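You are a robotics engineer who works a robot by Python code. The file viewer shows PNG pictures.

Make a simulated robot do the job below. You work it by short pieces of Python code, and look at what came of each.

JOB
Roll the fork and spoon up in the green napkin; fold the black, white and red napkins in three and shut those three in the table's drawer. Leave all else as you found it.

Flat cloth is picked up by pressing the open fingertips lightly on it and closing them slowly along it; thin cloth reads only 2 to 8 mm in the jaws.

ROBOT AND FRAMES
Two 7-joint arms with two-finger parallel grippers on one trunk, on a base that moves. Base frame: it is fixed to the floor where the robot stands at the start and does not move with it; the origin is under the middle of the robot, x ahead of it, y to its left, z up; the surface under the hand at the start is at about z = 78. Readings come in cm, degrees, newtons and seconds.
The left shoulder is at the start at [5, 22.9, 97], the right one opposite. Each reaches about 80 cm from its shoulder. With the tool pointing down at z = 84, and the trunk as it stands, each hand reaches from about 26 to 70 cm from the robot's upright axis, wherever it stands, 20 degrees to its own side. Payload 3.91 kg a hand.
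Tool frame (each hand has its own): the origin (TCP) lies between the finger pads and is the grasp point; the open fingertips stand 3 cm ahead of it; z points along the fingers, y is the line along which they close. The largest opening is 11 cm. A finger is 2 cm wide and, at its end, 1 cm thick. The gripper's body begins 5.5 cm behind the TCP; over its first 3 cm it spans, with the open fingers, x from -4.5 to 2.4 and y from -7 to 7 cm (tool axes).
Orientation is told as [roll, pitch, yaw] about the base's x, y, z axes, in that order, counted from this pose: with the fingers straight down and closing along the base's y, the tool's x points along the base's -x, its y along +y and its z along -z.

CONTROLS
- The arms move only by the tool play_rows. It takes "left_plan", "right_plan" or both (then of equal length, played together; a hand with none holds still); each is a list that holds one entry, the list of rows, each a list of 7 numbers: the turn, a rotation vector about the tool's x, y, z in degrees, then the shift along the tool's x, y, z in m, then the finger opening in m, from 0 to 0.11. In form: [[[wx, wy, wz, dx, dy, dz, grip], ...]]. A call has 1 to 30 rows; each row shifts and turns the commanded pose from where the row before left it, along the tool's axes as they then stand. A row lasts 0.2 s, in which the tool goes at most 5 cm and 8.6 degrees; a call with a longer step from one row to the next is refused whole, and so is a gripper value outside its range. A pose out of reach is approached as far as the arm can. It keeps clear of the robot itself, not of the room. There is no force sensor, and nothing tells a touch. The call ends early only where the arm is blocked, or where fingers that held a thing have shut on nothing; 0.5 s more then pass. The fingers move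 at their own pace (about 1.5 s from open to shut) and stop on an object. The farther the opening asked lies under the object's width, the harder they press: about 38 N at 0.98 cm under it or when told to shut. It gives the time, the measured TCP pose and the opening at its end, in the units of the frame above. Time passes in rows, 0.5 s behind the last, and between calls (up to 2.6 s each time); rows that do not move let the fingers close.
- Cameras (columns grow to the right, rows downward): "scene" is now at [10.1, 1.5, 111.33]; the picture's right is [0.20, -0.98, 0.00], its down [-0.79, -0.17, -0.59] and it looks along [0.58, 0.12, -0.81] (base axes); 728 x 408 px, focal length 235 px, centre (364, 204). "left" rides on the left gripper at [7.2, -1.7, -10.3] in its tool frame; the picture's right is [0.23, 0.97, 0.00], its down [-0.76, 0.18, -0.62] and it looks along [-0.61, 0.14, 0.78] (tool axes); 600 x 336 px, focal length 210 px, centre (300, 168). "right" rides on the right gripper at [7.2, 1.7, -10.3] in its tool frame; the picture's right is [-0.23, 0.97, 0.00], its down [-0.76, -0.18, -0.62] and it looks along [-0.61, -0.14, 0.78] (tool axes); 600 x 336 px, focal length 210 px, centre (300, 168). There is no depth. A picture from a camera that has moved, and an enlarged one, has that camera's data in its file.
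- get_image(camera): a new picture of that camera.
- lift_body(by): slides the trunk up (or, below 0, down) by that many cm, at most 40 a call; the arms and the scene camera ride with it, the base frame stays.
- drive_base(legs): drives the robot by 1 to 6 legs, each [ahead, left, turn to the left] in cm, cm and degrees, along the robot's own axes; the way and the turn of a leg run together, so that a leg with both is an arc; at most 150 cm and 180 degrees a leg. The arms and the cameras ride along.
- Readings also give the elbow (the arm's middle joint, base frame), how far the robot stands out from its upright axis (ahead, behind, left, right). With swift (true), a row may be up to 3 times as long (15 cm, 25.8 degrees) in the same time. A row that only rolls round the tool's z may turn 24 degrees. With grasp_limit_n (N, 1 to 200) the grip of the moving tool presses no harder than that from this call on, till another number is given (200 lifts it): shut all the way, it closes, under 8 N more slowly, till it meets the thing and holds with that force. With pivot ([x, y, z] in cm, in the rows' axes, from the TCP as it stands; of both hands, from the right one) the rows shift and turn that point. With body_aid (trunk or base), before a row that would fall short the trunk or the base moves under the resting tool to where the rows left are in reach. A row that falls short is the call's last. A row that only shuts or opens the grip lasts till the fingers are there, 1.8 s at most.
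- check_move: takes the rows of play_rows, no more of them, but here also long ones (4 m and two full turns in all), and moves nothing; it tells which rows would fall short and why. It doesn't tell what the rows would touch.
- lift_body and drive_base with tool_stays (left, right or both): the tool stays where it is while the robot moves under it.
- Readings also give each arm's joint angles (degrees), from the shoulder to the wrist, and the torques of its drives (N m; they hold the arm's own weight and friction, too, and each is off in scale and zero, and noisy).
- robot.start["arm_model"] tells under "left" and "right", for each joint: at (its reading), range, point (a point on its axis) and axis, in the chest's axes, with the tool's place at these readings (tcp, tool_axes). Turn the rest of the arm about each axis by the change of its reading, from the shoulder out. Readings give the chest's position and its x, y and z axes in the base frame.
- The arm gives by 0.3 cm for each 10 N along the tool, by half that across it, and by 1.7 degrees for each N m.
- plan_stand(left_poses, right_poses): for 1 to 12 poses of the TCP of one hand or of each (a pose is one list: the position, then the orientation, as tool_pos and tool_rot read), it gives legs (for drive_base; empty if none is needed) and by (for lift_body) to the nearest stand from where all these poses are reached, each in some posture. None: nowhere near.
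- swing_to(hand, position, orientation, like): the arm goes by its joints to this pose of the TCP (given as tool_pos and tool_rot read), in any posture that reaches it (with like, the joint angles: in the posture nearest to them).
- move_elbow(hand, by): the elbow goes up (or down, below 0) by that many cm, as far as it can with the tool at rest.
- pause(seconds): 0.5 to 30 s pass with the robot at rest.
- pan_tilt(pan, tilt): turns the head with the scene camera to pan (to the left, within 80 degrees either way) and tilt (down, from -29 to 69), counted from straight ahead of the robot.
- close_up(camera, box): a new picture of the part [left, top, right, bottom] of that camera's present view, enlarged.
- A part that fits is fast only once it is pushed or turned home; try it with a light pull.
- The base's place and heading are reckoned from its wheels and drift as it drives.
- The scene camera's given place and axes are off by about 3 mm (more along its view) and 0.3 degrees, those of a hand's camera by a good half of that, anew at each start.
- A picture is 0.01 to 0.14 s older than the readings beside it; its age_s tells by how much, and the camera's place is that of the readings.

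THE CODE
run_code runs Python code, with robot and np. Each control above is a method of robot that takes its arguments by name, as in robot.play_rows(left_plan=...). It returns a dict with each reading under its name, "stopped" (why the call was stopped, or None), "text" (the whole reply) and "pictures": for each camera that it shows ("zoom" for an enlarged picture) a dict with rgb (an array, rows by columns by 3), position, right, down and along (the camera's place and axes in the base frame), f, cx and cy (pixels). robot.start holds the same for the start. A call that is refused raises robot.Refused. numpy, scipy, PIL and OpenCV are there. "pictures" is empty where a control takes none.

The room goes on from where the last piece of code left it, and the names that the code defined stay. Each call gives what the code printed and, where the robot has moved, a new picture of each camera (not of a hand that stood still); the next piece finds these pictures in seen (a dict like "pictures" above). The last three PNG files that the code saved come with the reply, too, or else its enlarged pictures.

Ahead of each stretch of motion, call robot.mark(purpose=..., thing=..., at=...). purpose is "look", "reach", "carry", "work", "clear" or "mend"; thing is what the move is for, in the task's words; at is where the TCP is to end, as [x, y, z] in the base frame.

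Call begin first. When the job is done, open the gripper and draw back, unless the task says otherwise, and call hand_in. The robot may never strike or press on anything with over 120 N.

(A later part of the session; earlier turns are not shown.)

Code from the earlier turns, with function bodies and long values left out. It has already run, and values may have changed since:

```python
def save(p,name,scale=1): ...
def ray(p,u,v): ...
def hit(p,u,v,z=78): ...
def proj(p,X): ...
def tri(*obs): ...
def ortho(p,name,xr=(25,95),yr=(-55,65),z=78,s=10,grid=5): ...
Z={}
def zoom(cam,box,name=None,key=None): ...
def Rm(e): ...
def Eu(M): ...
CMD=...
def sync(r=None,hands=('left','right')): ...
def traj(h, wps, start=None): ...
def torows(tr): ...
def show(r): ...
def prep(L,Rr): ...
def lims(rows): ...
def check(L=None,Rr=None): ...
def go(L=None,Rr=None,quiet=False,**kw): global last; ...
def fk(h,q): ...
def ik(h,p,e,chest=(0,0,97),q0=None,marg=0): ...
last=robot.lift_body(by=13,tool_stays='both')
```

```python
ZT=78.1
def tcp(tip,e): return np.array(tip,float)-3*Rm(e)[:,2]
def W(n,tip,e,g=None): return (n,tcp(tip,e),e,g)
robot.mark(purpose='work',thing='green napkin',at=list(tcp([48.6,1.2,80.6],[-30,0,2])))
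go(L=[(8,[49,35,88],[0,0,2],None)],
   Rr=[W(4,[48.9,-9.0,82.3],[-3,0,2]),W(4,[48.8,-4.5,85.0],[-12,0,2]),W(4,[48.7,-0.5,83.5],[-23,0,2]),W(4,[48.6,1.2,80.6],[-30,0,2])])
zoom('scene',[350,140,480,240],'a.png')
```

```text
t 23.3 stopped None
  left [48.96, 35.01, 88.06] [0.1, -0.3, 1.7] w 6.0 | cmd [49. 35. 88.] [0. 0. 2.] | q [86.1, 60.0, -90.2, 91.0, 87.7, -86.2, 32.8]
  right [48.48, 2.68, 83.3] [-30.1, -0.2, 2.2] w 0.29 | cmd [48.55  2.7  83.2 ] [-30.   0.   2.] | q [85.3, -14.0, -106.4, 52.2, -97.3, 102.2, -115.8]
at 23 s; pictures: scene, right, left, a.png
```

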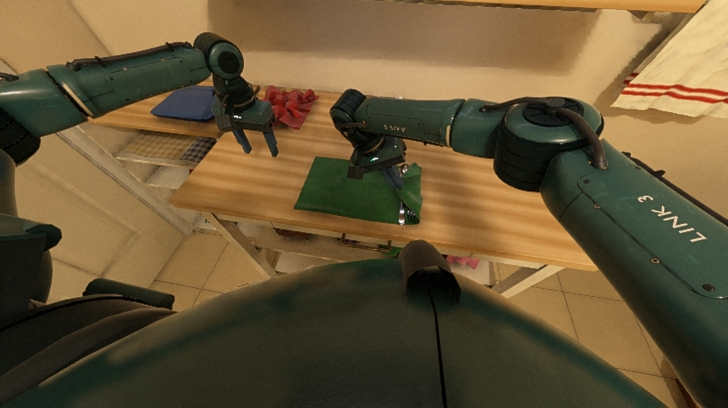

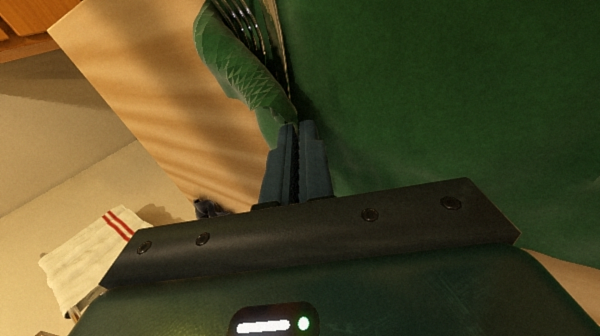

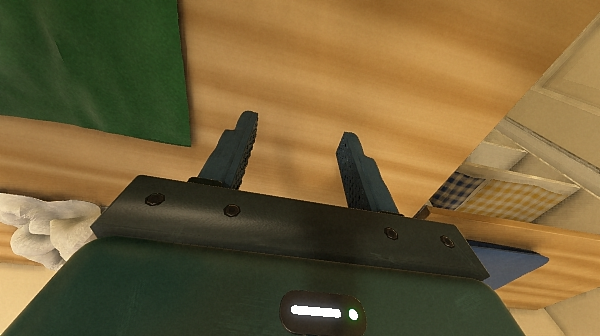

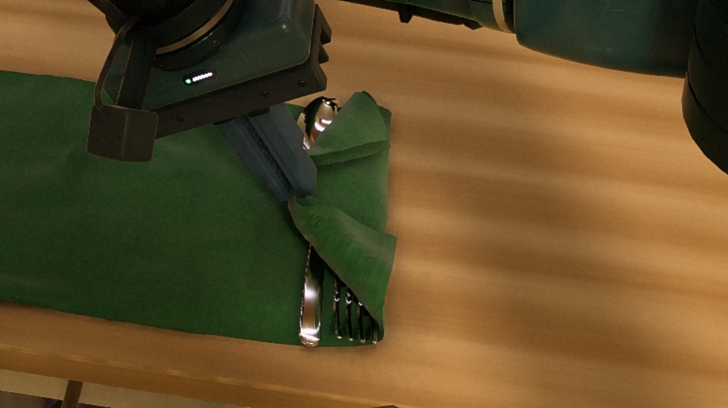

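```python
print(CMD)
p=zoom('scene',[375,155,445,230],'a.png','f1')
zoom('right',[150,0,390,170],'b.png')
p2=zoom('scene',[280,140,460,240]); ortho(p2,'c.png',xr=(34,64),yr=(-15,30),z=78.6,s=20,grid=5)
```

```text
{'left': {'p': array([49., 35., 88.]), 'e': array([0., 0., 2.]), 'g': 6.0}, 'right': {'p': array([48.54765075,  2.69908624, 83.19807621]), 'e': array([-30.,   0.,   2.]), 'g': 0.0}}
at 23 s; pictures: a.png, b.png, c.png
```

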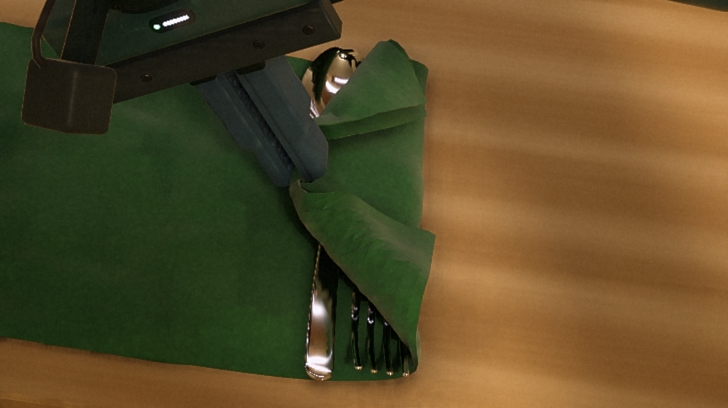

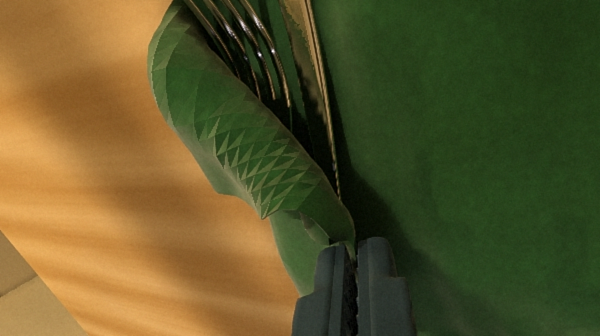

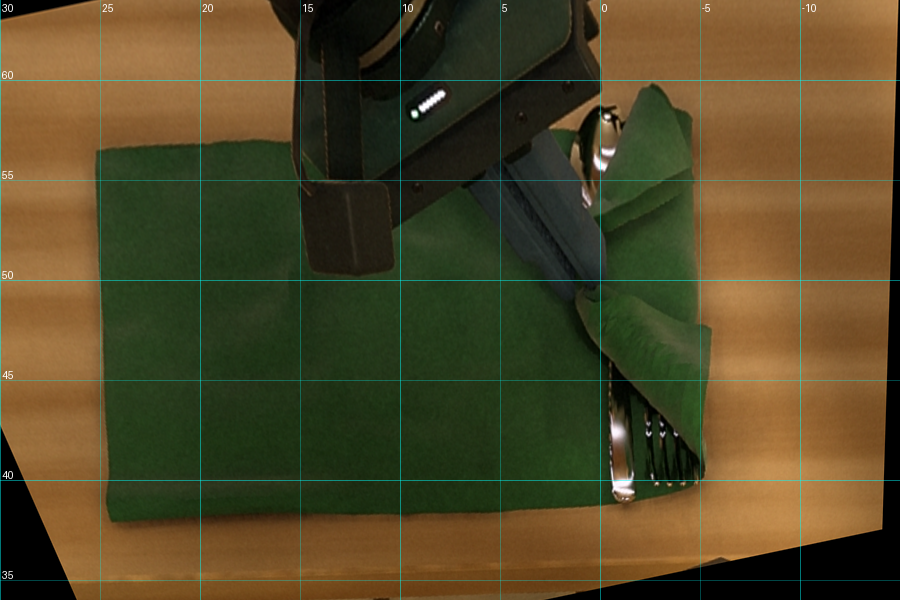

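```python
robot.mark(purpose='work',thing='green napkin',at=[48.8,-3,87])
go(Rr=[W(2,[48.6,1.5,79.8],[-30,0,2]),(2,None,None,2.0),W(3,[48.6,3.8,82.8],[-24,0,-4],2.0),W(15,[49.2,-3,84],[0,0,-88],0.8)])
p=zoom('scene',[365,150,455,235],'a.png','f2')
```

```text
t 28.6 stopped None
  left [48.95, 35.03, 88.05] [0.1, -0.3, 1.7] w 6.0 | cmd [49. 35. 88.] [0. 0. 2.] | q [86.1, 60.0, -90.2, 91.0, 87.7, -86.2, 32.8]
  right [49.13, -3.0, 87.07] [0.3, 0.1, -88.0] w 0.87 | cmd [49.2 -3.  87. ] [  0.   0. -88.] | q [86.0, 16.3, -91.9, 82.6, -93.7, 86.3, -25.5]
at 29 s; pictures: scene, right, a.png
```

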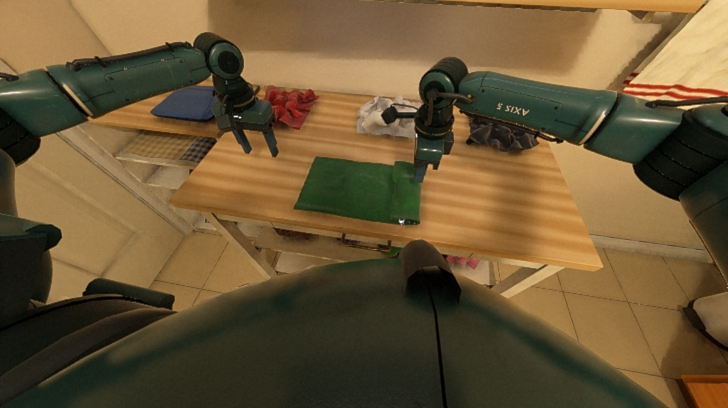

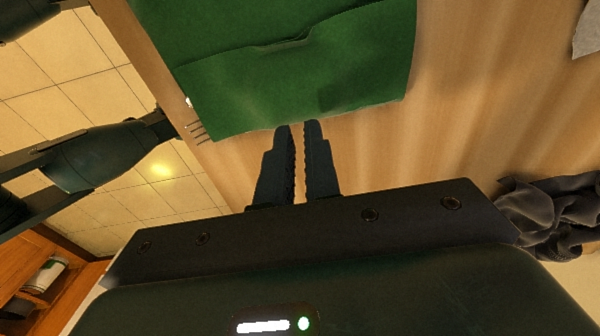

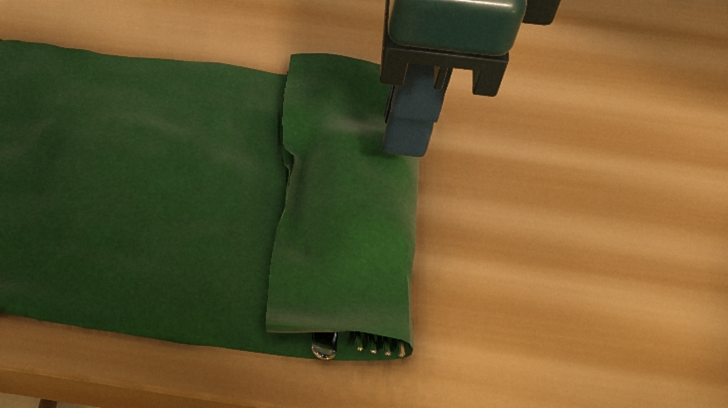

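```python
F=Z['f2']; Rr_=seen['right']
print('flap near corner',tri((F,266,332),(Rr_,170,70)))
print('notch',tri((F,293,165),(Rr_,307,38)))
print('spoon end',tri((F,324,358),(Rr_,186,102)))
print('tine',tri((F,389,353),(Rr_,193,136)))
for n,(u,v),z in [('flap far corner',(291,54),80.3),('fold near',(412,348),79),('fold mid',(417,200),79),('edge mid',(281,220),79.3),('tail near',(200,345),78.4),('tail far',(200,62),78.4)]: print(n,hit(F,u,v,z).round(1))
zoom('right',[150,0,430,170],'a.png')
ortho(F,'b.png',xr=(35,63),yr=(-12,18),z=79.3,s=24,grid=2)
```

```text
flap near corner (array([39.45,  1.9 , 79.17]), [0.23, 0.23])
notch (array([50.73,  1.92, 78.49]), [0.17, 0.17])
spoon end (array([38.95, -0.98, 78.53]), [0.26, 0.26])
tine (array([38.81, -3.75, 80.05]), [0.3, 0.3])
flap far corner [57.3  2.9 80.3]
fold near [40.1 -5.2 79. ]
fold mid [49.2 -4.9 79. ]
edge mid [46.2  1.9 79.3]
tail near [38.6  4.7 78.4]
tail far [57.6  8.  78.4]
at 29 s; pictures: a.png, b.png
```

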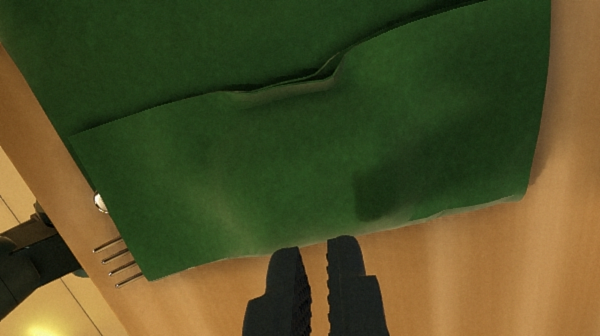

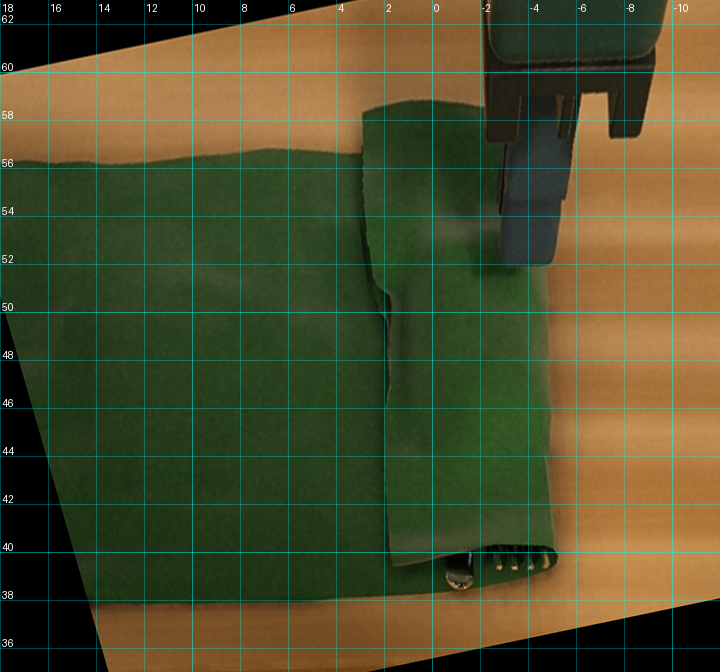

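```python
robot.mark(purpose='reach',thing='green napkin',at=list(tcp([48,-4.1,79.0],[6,0,2])))
L=[(3,None,None,None),W(11,[48,-2.8,84.0],[4,0,2],3.3),W(4,[48,-4.1,81.0],[6,0,2],3.3)]
Rr=[(12,[47,-29,89],[0,0,-20],5)]
check(L,Rr)
go(L,Rr)
p=zoom('scene',[365,150,455,235],'a.png')
```

```text
rows 18 max step {'left': (np.float64(5.03), np.float64(0.53)), 'right': (np.float64(2.18), np.float64(5.67))}
every row is in reach
Traceback (most recent call last):
  File "code18", line 6, in <module>
    go(L,Rr)
    ~~^^^^^^
  File "code5", line 56, in go
    assert d<=5.0 and w<=8.6 or kw.get('swift'),(h,d,w)
           ^^^^^^^^^^^^^^^^^^^^^^^^^^^^^^^^^^^^
AssertionError: ('left', np.float64(5.03), np.float64(0.53))
at 29 s; pictures: scene
```

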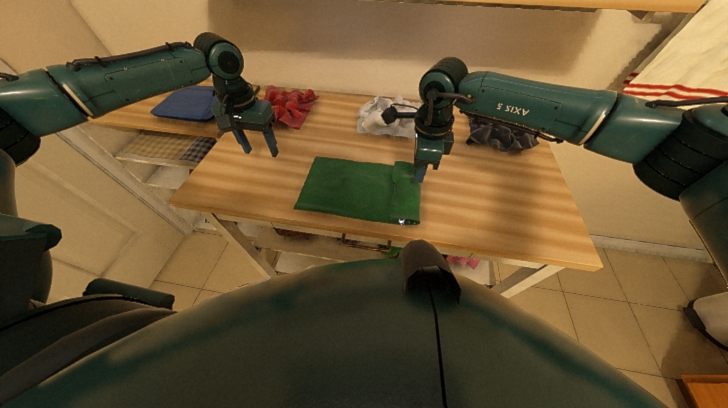

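```python
L=[(2,None,None,None),W(13,[48,-2.8,84.0],[4,0,2],3.3),W(4,[48,-4.1,81.0],[6,0,2],3.3)]
go(L,Rr)
p=zoom('scene',[365,150,455,235],'a.png')
```

```text
t 32.7 stopped None
  left [47.87, -4.34, 83.88] [6.2, 0.0, 1.9] w 3.25 | cmd [48.01 -4.41 83.98] [6. 0. 2.] | q [84.2, -0.1, -95.7, 69.2, 84.6, -88.6, 71.8]
  right [46.94, -28.98, 89.12] [0.1, -0.2, -19.9] w 4.96 | cmd [ 47. -29.  89.] [  0.   0. -20.] | q [88.2, 57.1, -91.0, 99.8, -91.5, 87.5, -117.4]
at 33 s; pictures: scene, right, left, a.png
```

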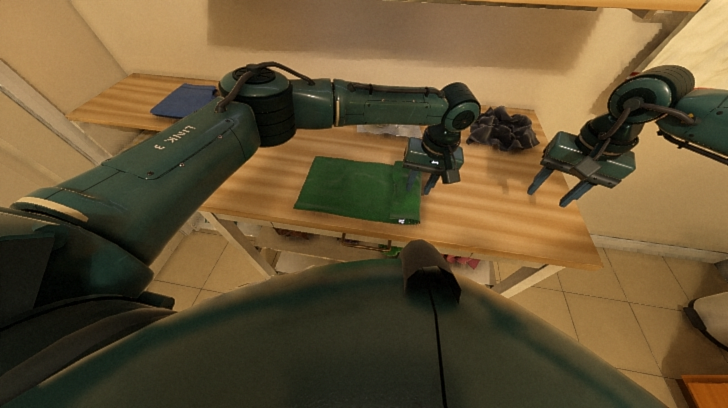

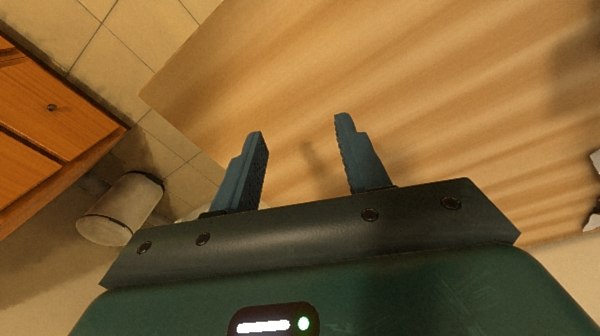

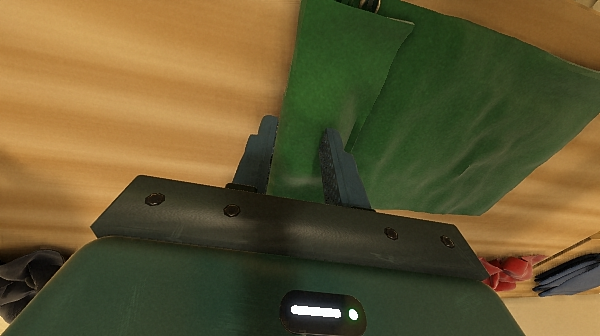

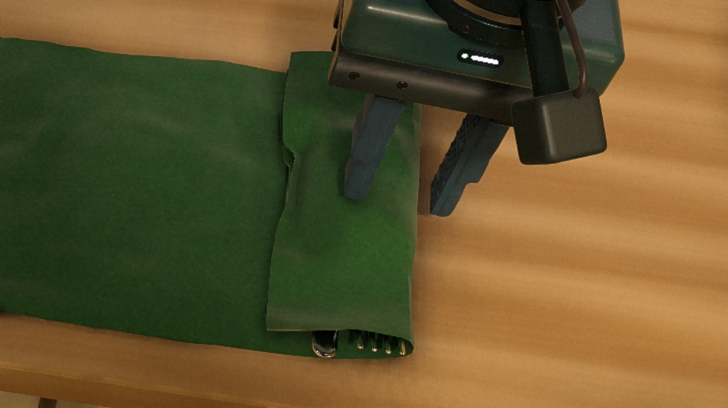

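```python
print(hit(seen['left'],279,115,79).round(2),hit(seen['left'],274,160,79).round(2),hit(seen['left'],368,8,78.6).round(2))
robot.mark(purpose='work',thing='green napkin',at=list(tcp([48,-3.7,78.55],[5,0,2])))
go(L=[W(4,[48,-4.0,78.55],[5,0,2]),(1,None,None,None),W(5,[48,-3.7,78.55],[4,0,2],0),(1,None,None,None)],grasp_limit_n=20)
p=zoom('scene',[365,150,455,235],'a.png')
```

```text
[47.81 -5.44 79.  ] [52.15 -5.01 79.  ] [40.05 -1.54 78.6 ]
t 35.2 stopped None
  left [47.92, -3.84, 81.61] [4.1, -0.1, 1.8] w 0.96 | cmd [48.01 -3.91 81.54] [4. 0. 2.] | q [81.5, 1.7, -95.9, 70.2, 82.6, -85.2, 71.4]
  right [46.91, -28.98, 89.16] [0.1, -0.2, -19.9] w 4.96 | cmd [ 47. -29.  89.] [  0.   0. -20.] | q [88.2, 57.1, -91.0, 99.8, -91.5, 87.5, -117.4]
at 35 s; pictures: scene, left, a.png
```

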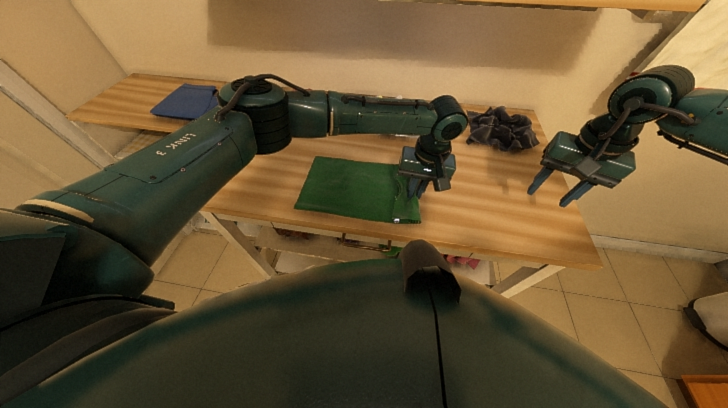

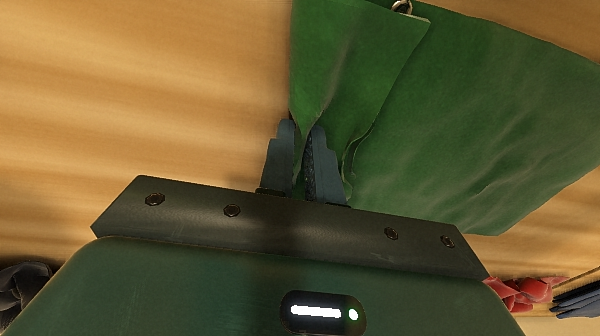

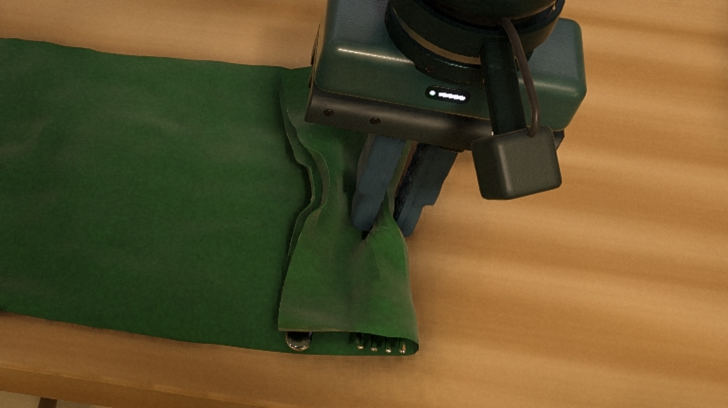

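```python
robot.mark(purpose='work',thing='green napkin',at=list(tcp([47.8,6.6,80.0],[-48,0,2])))
go(L=[W(4,[48,-2.3,81.3],[-2,0,2]),W(4,[47.9,1.5,83.3],[-18,0,2]),W(4,[47.8,5.0,82.3],[-36,0,2]),W(4,[47.8,6.6,80.0],[-48,0,2])])
p=zoom('scene',[345,150,435,235],'a.png')
```

```text
t 39.0 stopped None
  left [47.72, 8.89, 81.95] [-47.8, 0.0, 1.9] w 0.93 | cmd [47.72  8.83 82.01] [-48.   0.   2.] | q [58.2, 44.4, -73.2, 92.9, 106.0, -52.5, 33.1]
  right [46.94, -28.99, 89.14] [0.1, -0.2, -19.9] w 4.96 | cmd [ 47. -29.  89.] [  0.   0. -20.] | q [88.2, 57.1, -91.0, 99.8, -91.5, 87.5, -117.4]
at 39 s; pictures: scene, left, a.png
```

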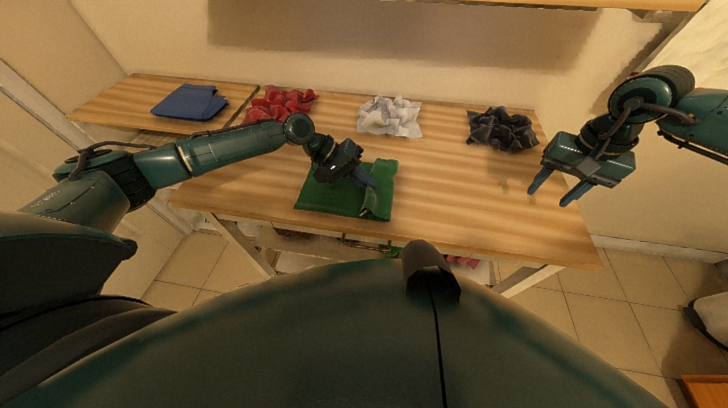

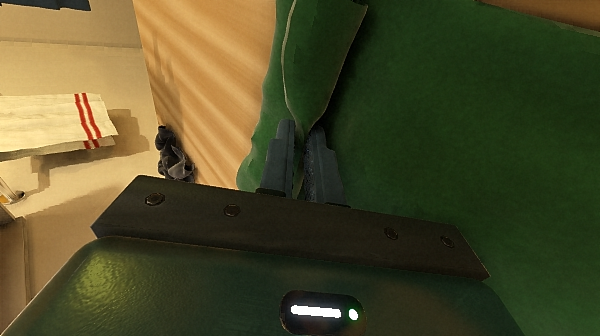

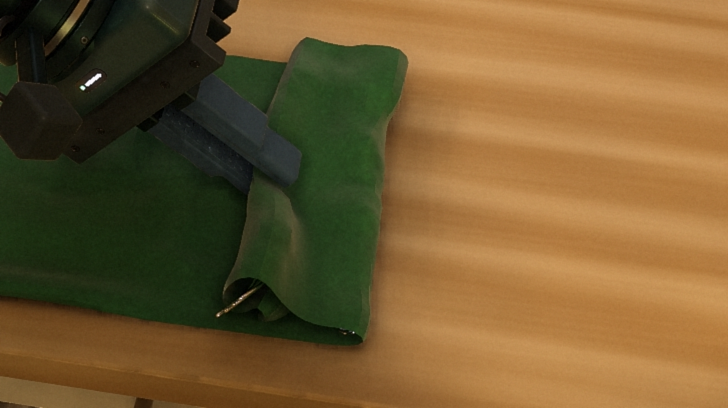

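```python
p=zoom('scene',[355,195,400,225],'b.png')
robot.mark(purpose='reach',thing='green napkin',at=list(tcp([47.8,4,84],[0,0,2])))
go(L=[W(2,[47.8,6.9,80.5],[-48,0,2],2.6),W(4,[47.8,10.2,83.0],[-42,0,2],3.0),W(8,[47.8,4.0,84.0],[0,0,2],3.6)])
p=zoom('scene',[345,150,435,235],'a.png','r1')
p=zoom('scene',[355,195,400,225],'c.png')
```

```text
t 42.3 stopped None
  left [47.68, 4.09, 86.95] [0.4, 0.0, 2.0] w 3.57 | cmd [47.8  4.  87. ] [0. 0. 2.] | q [84.8, 18.9, -90.3, 87.3, 85.1, -88.2, 70.5]
  right [46.93, -28.95, 89.17] [0.1, -0.2, -19.9] w 4.96 | cmd [ 47. -29.  89.] [  0.   0. -20.] | q [88.2, 57.1, -91.0, 99.8, -91.5, 87.5, -117.4]
at 42 s; pictures: scene, left, b.png, a.png, c.png
```

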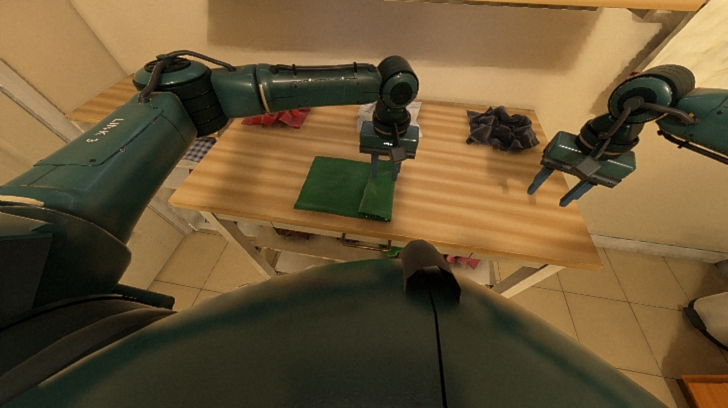

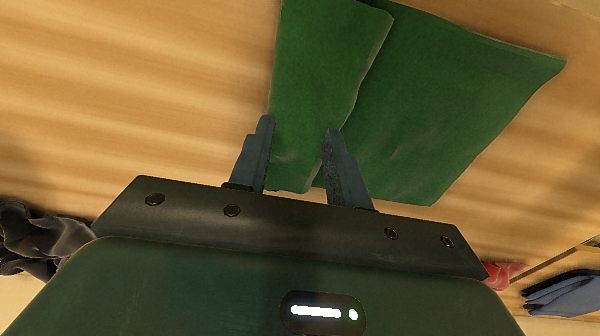

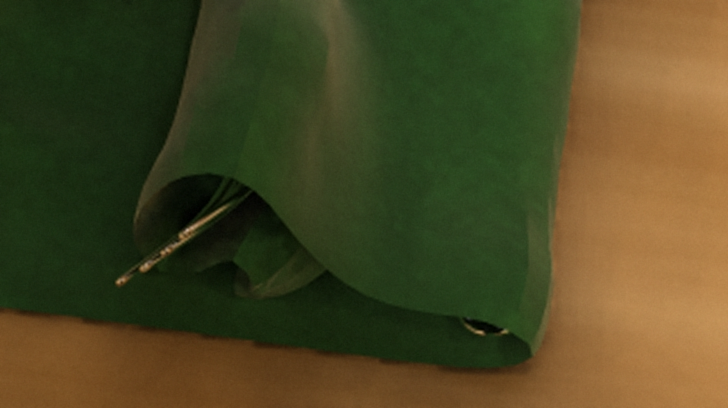

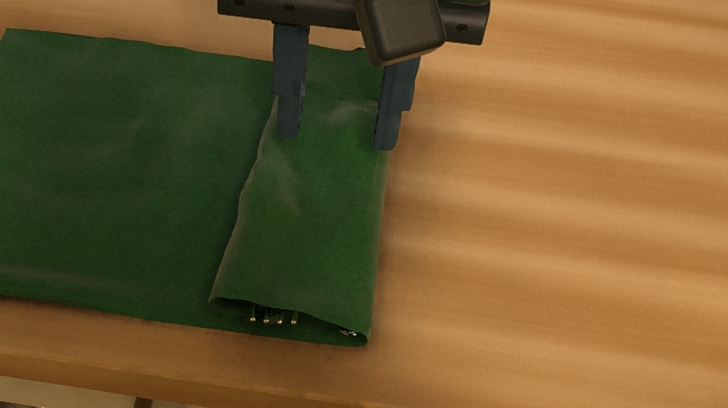

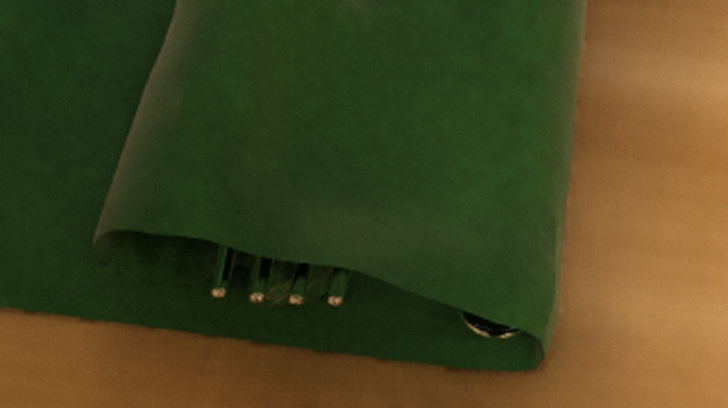

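```python
F=Z['r1'];Lp=seen['left']
print('front fold near',tri((F,211,300),(Lp,393,18)))
for n,(u,v),z in [('tine a',(253,320),80.2),('tine d',(294,322),80.2),('spoon end',(348,336),78.6),('rear near',(368,338),78.7),('rear mid',(383,200),79)]: print(n,hit(F,u,v,z).round(1))
for n,(u,v),z in [('rear',(279,10),79),('rear',(271,100),79),('rear',(268,160),79.3),('rear',(268,186),79.3),('front',(357,100),79.3),('front',(328,155),79.3),('front far',(309,190),79.3),('tail NL',(566,60),78.3),('tail FL',(431,205),78.3)]: print(n,hit(Lp,u,v,z).round(1))
zoom('left',[220,0,460,210],'a.png')
ortho(F,'b.png',xr=(35,63),yr=(-4,26),z=79.3,s=24,grid=2)
```

```text
front fold near (array([39.81,  9.06, 78.9 ]), [0.08, 0.08])
tine a [38.3  6.8 80.2]
tine d [38.6  4.9 80.2]
spoon end [39.4  2.3 78.6]
rear near [39.4  1.4 78.7]
rear mid [47.7  1.8 79. ]
rear [41.5  1.  79. ]
rear [47.9  1.6 79. ]
rear [54.3  2.5 79.3]
rear [58.1  3.1 79.3]
front [45.9  8.9 79.3]
front [52.1  8.5 79.3]
front far [57.5  8.  79.3]
tail NL [38.5 24.6 78.3]
tail FL [56.9 25.2 78.3]
at 42 s; pictures: a.png, b.png
```

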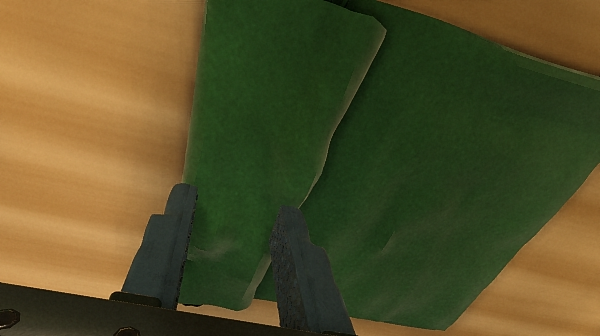

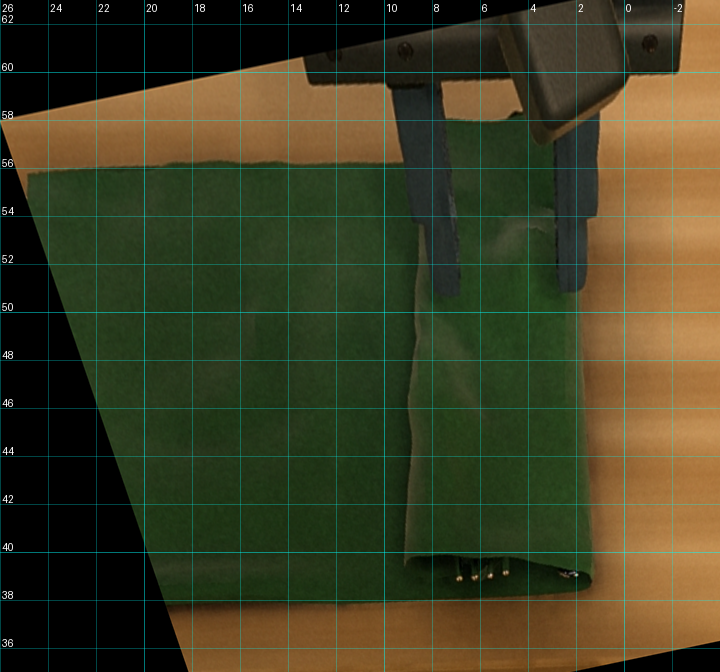

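```python
robot.mark(purpose='work',thing='green napkin',at=list(tcp([49.3,3.6,78.55],[4,0,5])))
go(L=[W(4,[49.3,3.0,81.0],[5,0,5],4.0),W(4,[49.3,3.0,78.6],[5,0,5]),(1,None,None,None),W(6,[49.3,3.6,78.55],[4,0,5],0),(1,None,None,None)],grasp_limit_n=20)
p=zoom('scene',[345,150,435,235],'a.png')
```

```text
t 46.1 stopped None
  left [49.22, 3.47, 81.71] [4.3, 0.1, 5.0] w 0.72 | cmd [49.32  3.39 81.54] [4. 0. 5.] | q [81.4, 13.5, -94.8, 77.9, 81.8, -85.7, 70.5]
  right [46.91, -28.98, 89.15] [0.1, -0.2, -19.9] w 4.96 | cmd [ 47. -29.  89.] [  0.   0. -20.] | q [88.2, 57.1, -91.0, 99.8, -91.5, 87.5, -117.4]
at 46 s; pictures: scene, left, a.png
```

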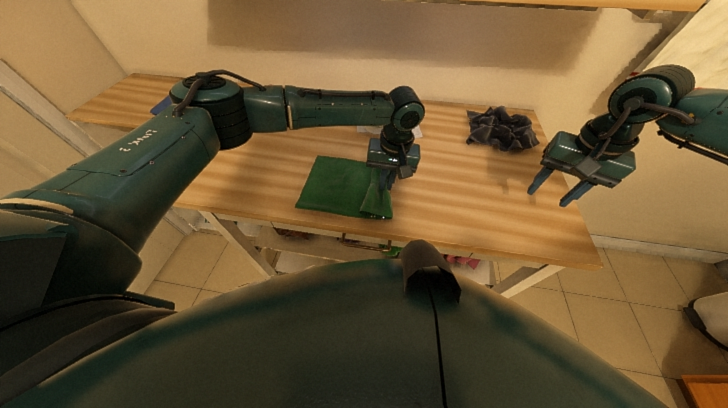

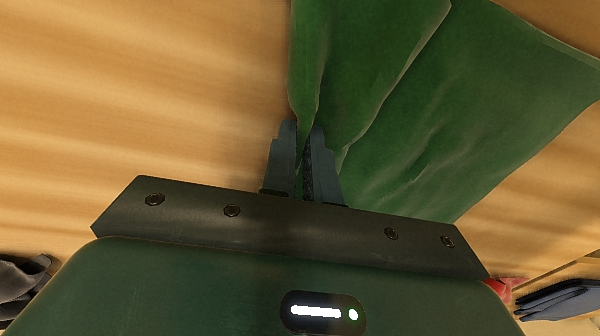

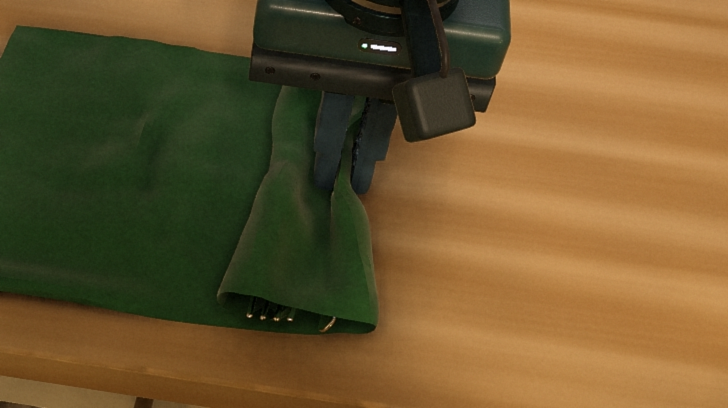

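```python
robot.mark(purpose='work',thing='green napkin',at=list(tcp([48.5,12.0,80.3],[-48,0,2])))
go(L=[W(4,[49.2,4.8,81.6],[-3,0,5]),W(4,[48.9,8.0,83.3],[-19,0,4]),W(4,[48.6,10.8,82.5],[-37,0,3]),W(4,[48.5,12.0,80.3],[-48,0,2])])
p=zoom('scene',[320,145,410,230],'a.png')
p=zoom('scene',[330,192,381,226],'b.png')
```

```text
t 49.9 stopped None
  left [48.39, 14.37, 82.25] [-47.8, -0.4, 2.1] w 0.46 | cmd [48.42 14.23 82.31] [-48.   0.   2.] | q [57.9, 50.2, -71.7, 90.9, 112.2, -55.8, 24.7]
  right [46.94, -28.98, 89.14] [0.1, -0.2, -19.9] w 4.96 | cmd [ 47. -29.  89.] [  0.   0. -20.] | q [88.2, 57.1, -91.0, 99.8, -91.5, 87.5, -117.4]
at 50 s; pictures: scene, left, a.png, b.png
```

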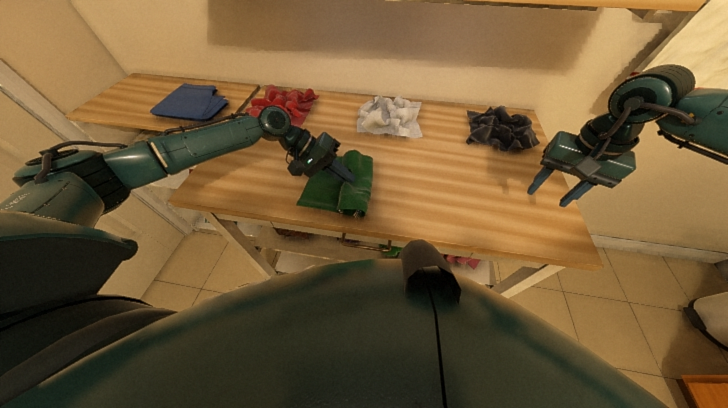

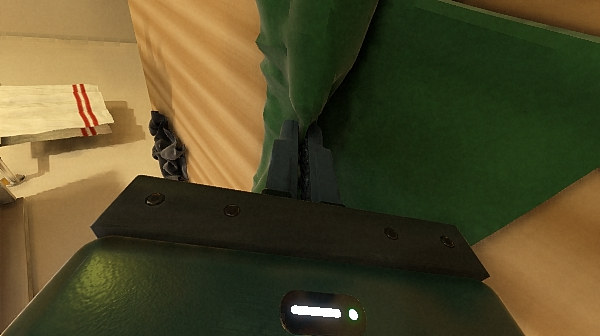

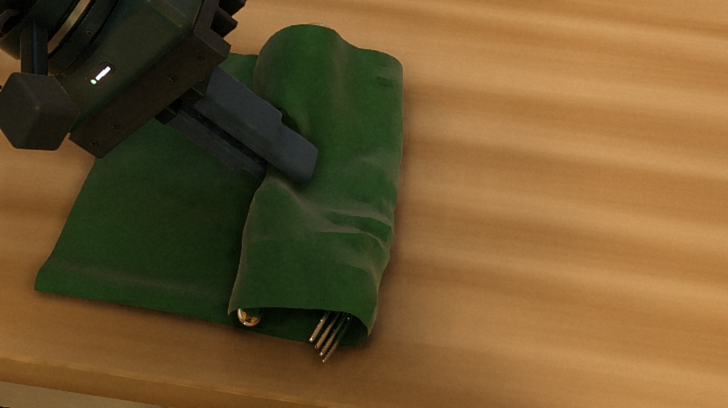

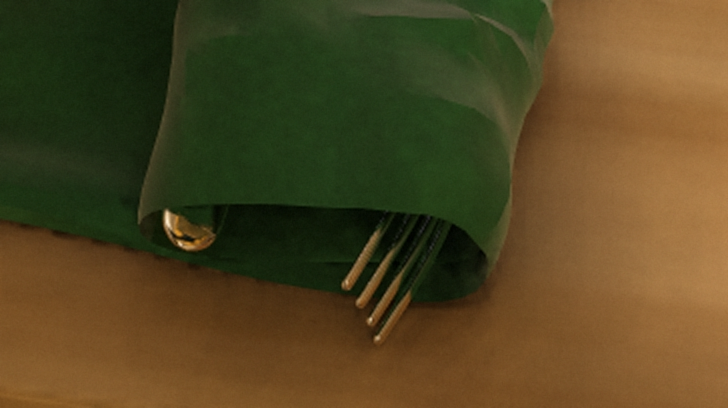

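```python
robot.mark(purpose='reach',thing='green napkin',at=list(tcp([48,9.2,84],[0,0,2])))
go(L=[W(2,[48.5,12.3,80.7],[-48,0,2],2.6),W(4,[48.4,15.4,83.2],[-42,0,2],3.0),W(8,[48,9.2,84.2],[0,0,2],3.8)])
p=zoom('scene',[320,145,410,230],'a.png','r2')
p=zoom('scene',[330,192,381,226],'b.png','r2n')
ortho(Z['r2'],'c.png',xr=(35,63),yr=(0,28),z=79.3,s=24,grid=2)
```

```text
t 53.2 stopped None
  left [47.88, 9.23, 87.16] [0.2, -0.2, 1.8] w 3.92 | cmd [48.   9.2 87.2] [0. 0. 2.] | q [83.4, 27.5, -88.0, 92.3, 83.9, -89.3, 66.6]
  right [46.94, -28.96, 89.15] [0.1, -0.2, -19.9] w 4.96 | cmd [ 47. -29.  89.] [  0.   0. -20.] | q [88.2, 57.1, -91.0, 99.8, -91.5, 87.5, -117.4]
at 53 s; pictures: scene, left, a.png, b.png, c.png
```

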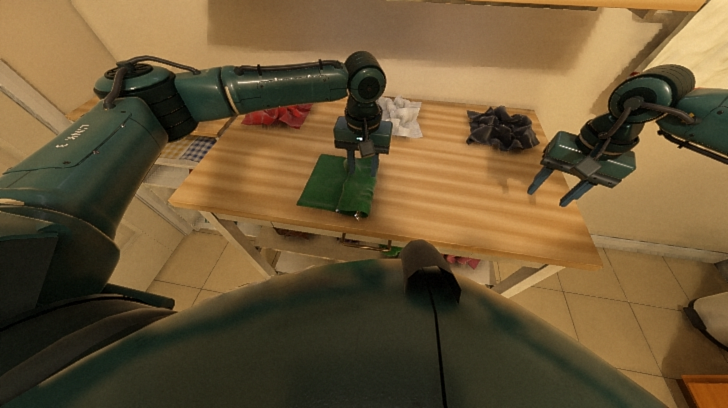

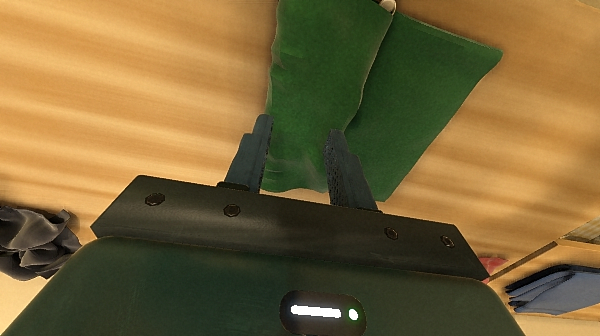

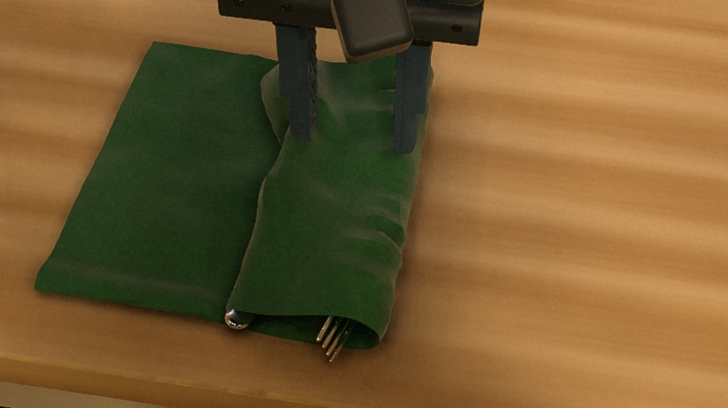

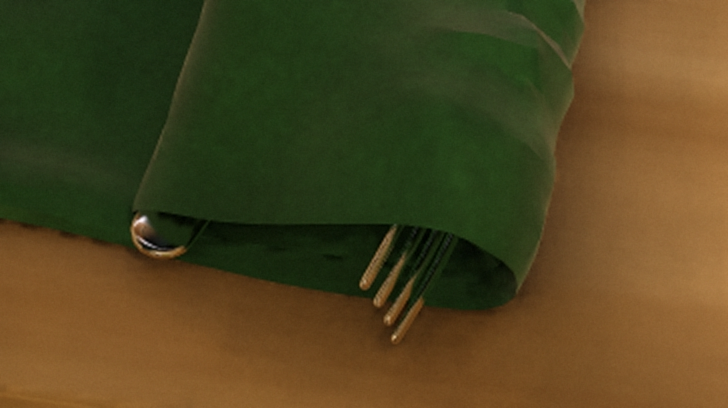

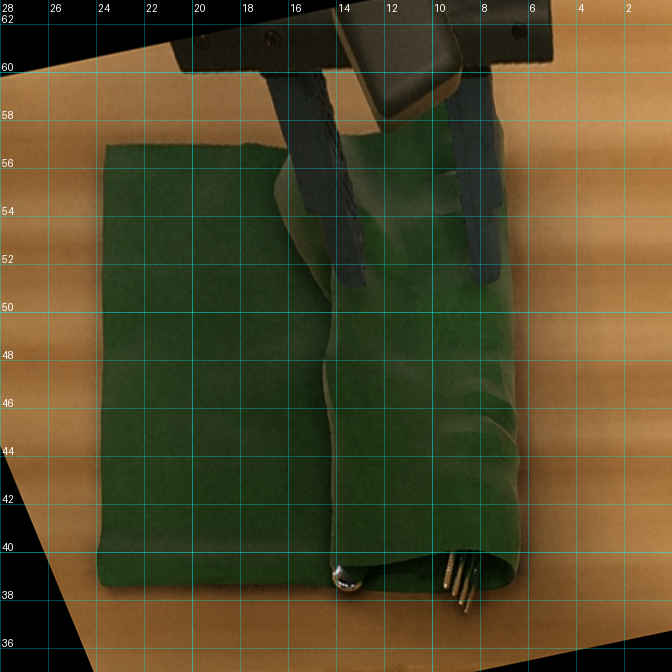

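```python
Lp=seen['left']
for n,(u,v),z in [('rear',(273,60),79.2),('rear',(268,105),79.2),('front',(362,97),79.3),('front',(345,128),79.3)]: print(n,hit(Lp,u,v,z).round(1))
robot.mark(purpose='work',thing='green napkin',at=list(tcp([49,9.2,78.75],[0,0,2])))
go(L=[W(5,[49,10.5,81.5],[0,0,2],9.6),W(3,[49,10.5,78.75],[0,0,2],9.6),W(9,[49,9.2,78.75],[0,0,2],3.8),(1,None,None,None)],grasp_limit_n=12)
p=zoom('scene',[320,145,410,230],'a.png','r3')
p=zoom('scene',[330,192,381,226],'b.png')
```

```text
rear [44.9  6.3 79.2]
rear [48.7  6.5 79.2]
front [45.8 14.4 79.3]
front [49.  14.1 79.3]
t 59.7 stopped None
  left [48.86, 9.32, 81.64] [0.2, 0.0, 1.9] w 3.62 | cmd [49.    9.2  81.75] [0. 0. 2.] | q [79.1, 25.9, -91.6, 87.4, 80.4, -83.4, 64.1]
  right [46.94, -28.98, 89.14] [0.1, -0.2, -19.9] w 4.96 | cmd [ 47. -29.  89.] [  0.   0. -20.] | q [88.2, 57.1, -91.0, 99.8, -91.5, 87.6, -117.4]
at 60 s; pictures: scene, left, a.png, b.png
```

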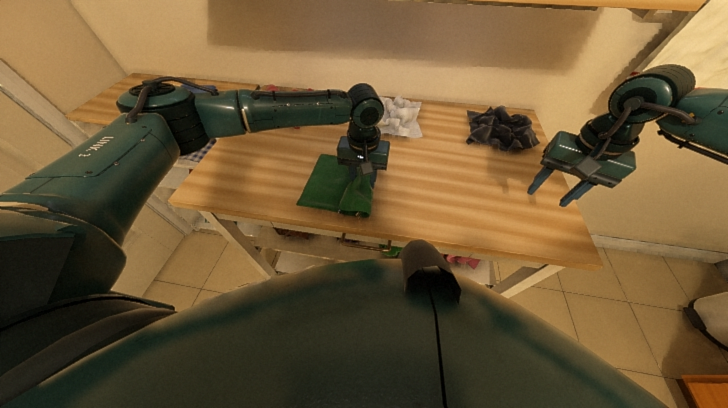

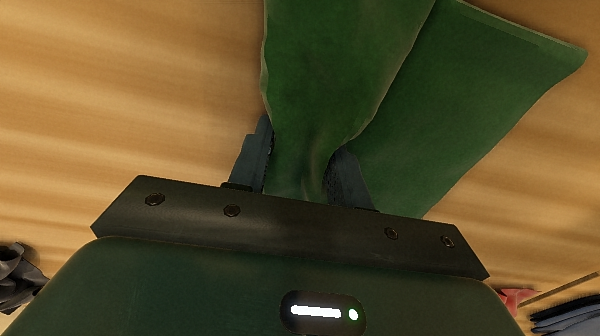

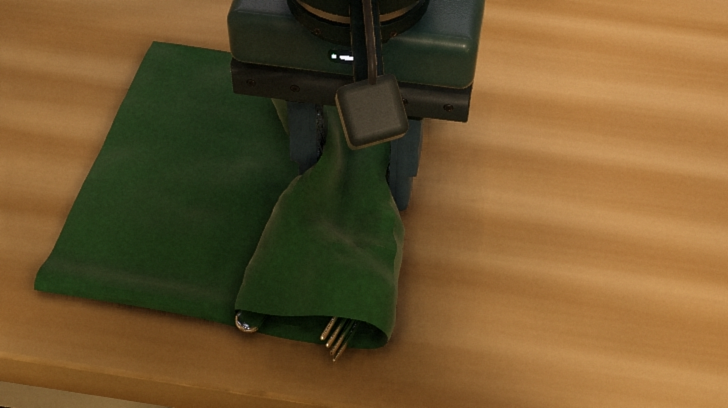

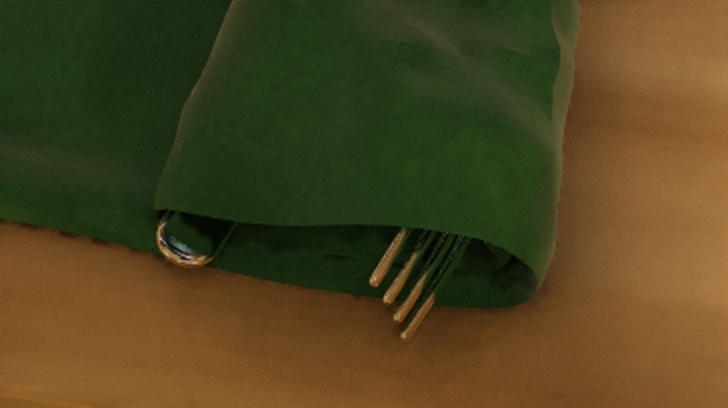

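```python
zoom('scene',[325,140,385,200],'a.png')
zoom('left',[220,40,460,220],'b.png')
ortho(Z['r3'],'c.png',xr=(35,63),yr=(0,28),z=79.3,s=24,grid=2)
```

```text
at 60 s; pictures: a.png, b.png, c.png
```

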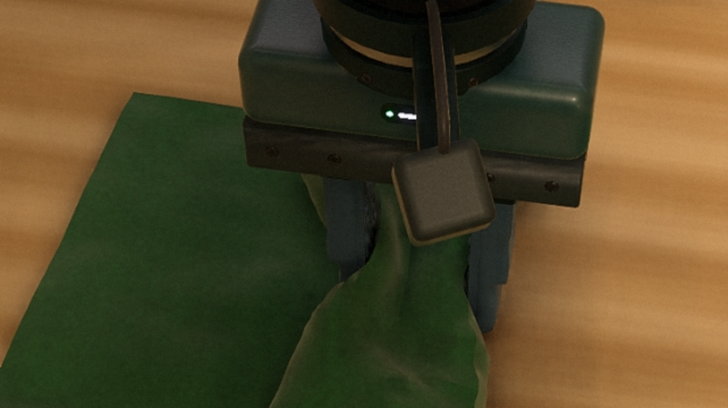

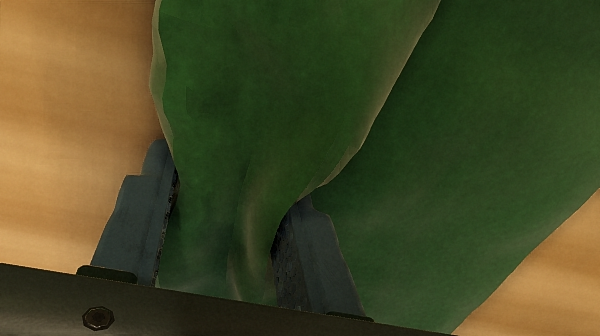

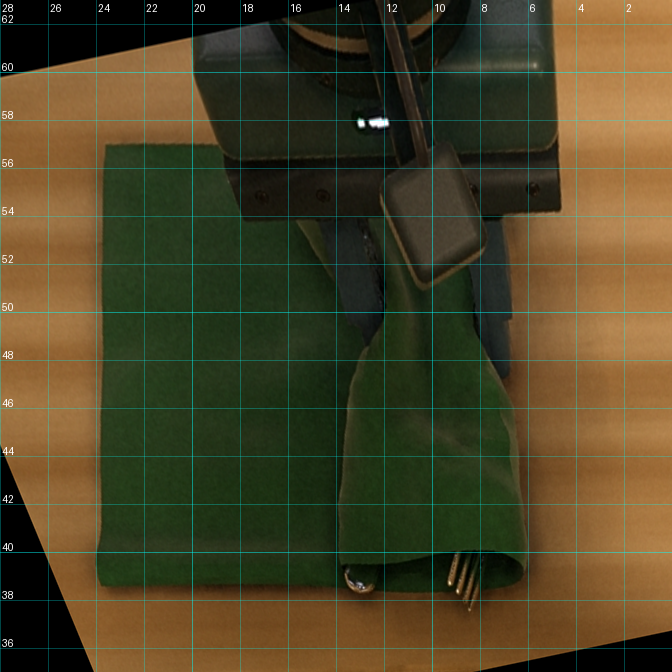

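```python
p=zoom('scene',[335,203,365,220],'a.png','n3')
print(hit(Z['r2n'],188,250,78.8).round(2),hit(Z['r2n'],210,221,78.8).round(2))
q=zoom('scene',[330,192,381,226])
print(hit(q,212,258,78.8).round(2),hit(q,237,222,78.8).round(2))
zoom('left',[270,0,450,100],'b.png')
print(last['left_joint torques'])
```

```text
[39.01 13.06 78.8 ] [39.76 12.82 78.8 ]
[38.92 12.56 78.8 ] [39.84 12.3  78.8 ]
[9.64, 0.32, 5.2, -0.3, -0.18, -0.02, 0.14]
at 60 s; pictures: a.png, b.png
```

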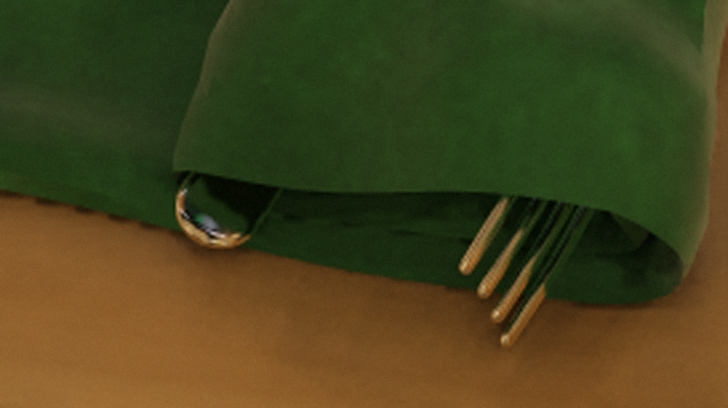

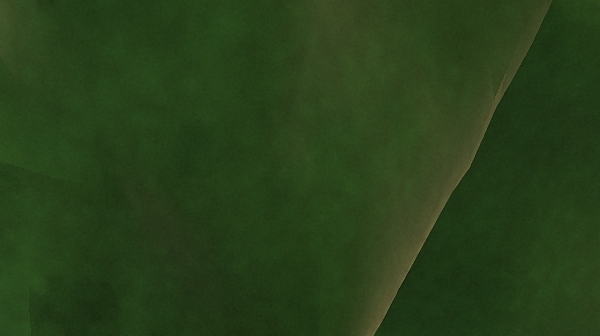

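```python
robot.mark(purpose='work',thing='green napkin',at=list(tcp([48.8,8.6,78.45],[3,0,1])))
go(L=[W(4,[48.9,9.4,82.2],[2,0,2],6.0),W(2,[48.8,8.7,81.6],[4,0,1],5.5),W(4,[48.8,8.7,78.55],[4,0,1],5.5),(1,None,None,None),W(8,[48.8,8.6,78.45],[3,0,1],0),(1,None,None,None)],grasp_limit_n=22)
p=zoom('scene',[320,145,410,230],'a.png','r3')
p=zoom('scene',[330,192,381,226],'b.png')
```

```text
t 69.6 stopped None
  left [48.76, 8.52, 81.64] [3.5, -0.4, 1.1] w 0.93 | cmd [48.8   8.44 81.45] [3. 0. 1.] | q [80.4, 22.9, -93.5, 86.1, 79.8, -85.3, 65.3]
  right [46.9, -28.98, 89.17] [0.1, -0.2, -19.9] w 4.96 | cmd [ 47. -29.  89.] [  0.   0. -20.] | q [88.3, 57.1, -91.0, 99.8, -91.4, 87.6, -117.4]
at 71 s; pictures: scene, left, a.png, b.png
```

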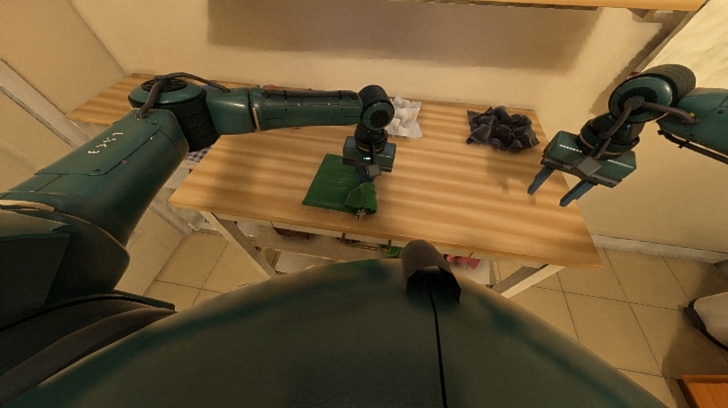

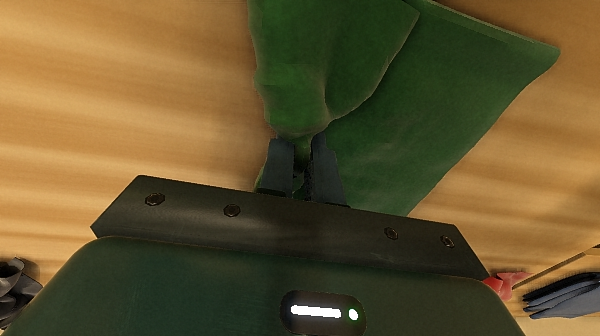

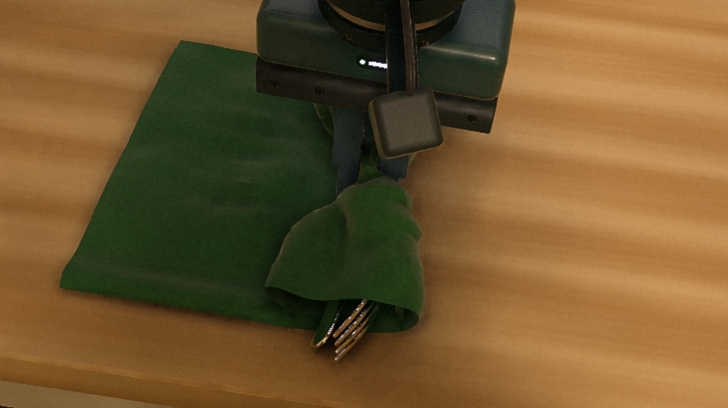

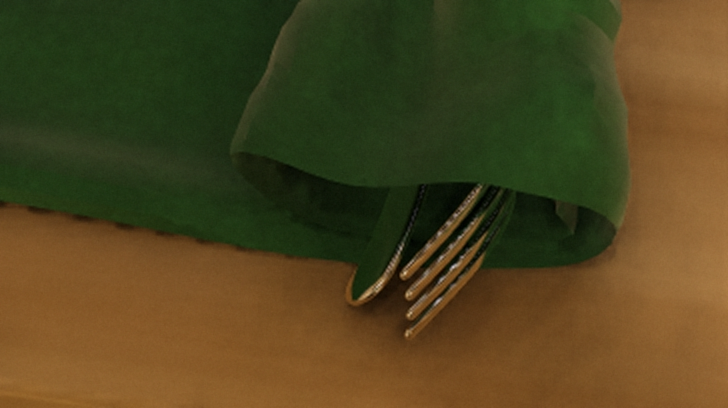

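```python
robot.mark(purpose='work',thing='green napkin',at=list(tcp([49,13.8,80.0],[-48,0,1])))
go(L=[W(4,[48.9,9.8,81.8],[-5,0,1]),W(4,[49,13.2,83.0],[-23,0,1]),W(4,[49,16.3,81.9],[-40,0,1]),W(3,[49,17.0,80.3],[-48,0,1]),W(5,[49,13.8,80.1],[-48,0,1])])
p=zoom('scene',[310,140,400,225],'a.png')
p=zoom('scene',[315,190,366,224],'b.png')
```

```text
t 76.3 stopped None
  left [48.9, 16.12, 82.05] [-47.9, 0.0, 1.1] w 0.81 | cmd [48.96 16.03 82.11] [-48.   0.   1.] | q [58.1, 50.6, -71.4, 87.6, 115.2, -58.7, 20.2]
  right [46.94, -28.97, 89.14] [0.1, -0.2, -19.9] w 4.96 | cmd [ 47. -29.  89.] [  0.   0. -20.] | q [88.2, 57.1, -91.0, 99.8, -91.5, 87.5, -117.4]
at 76 s; pictures: scene, left, a.png, b.png
```

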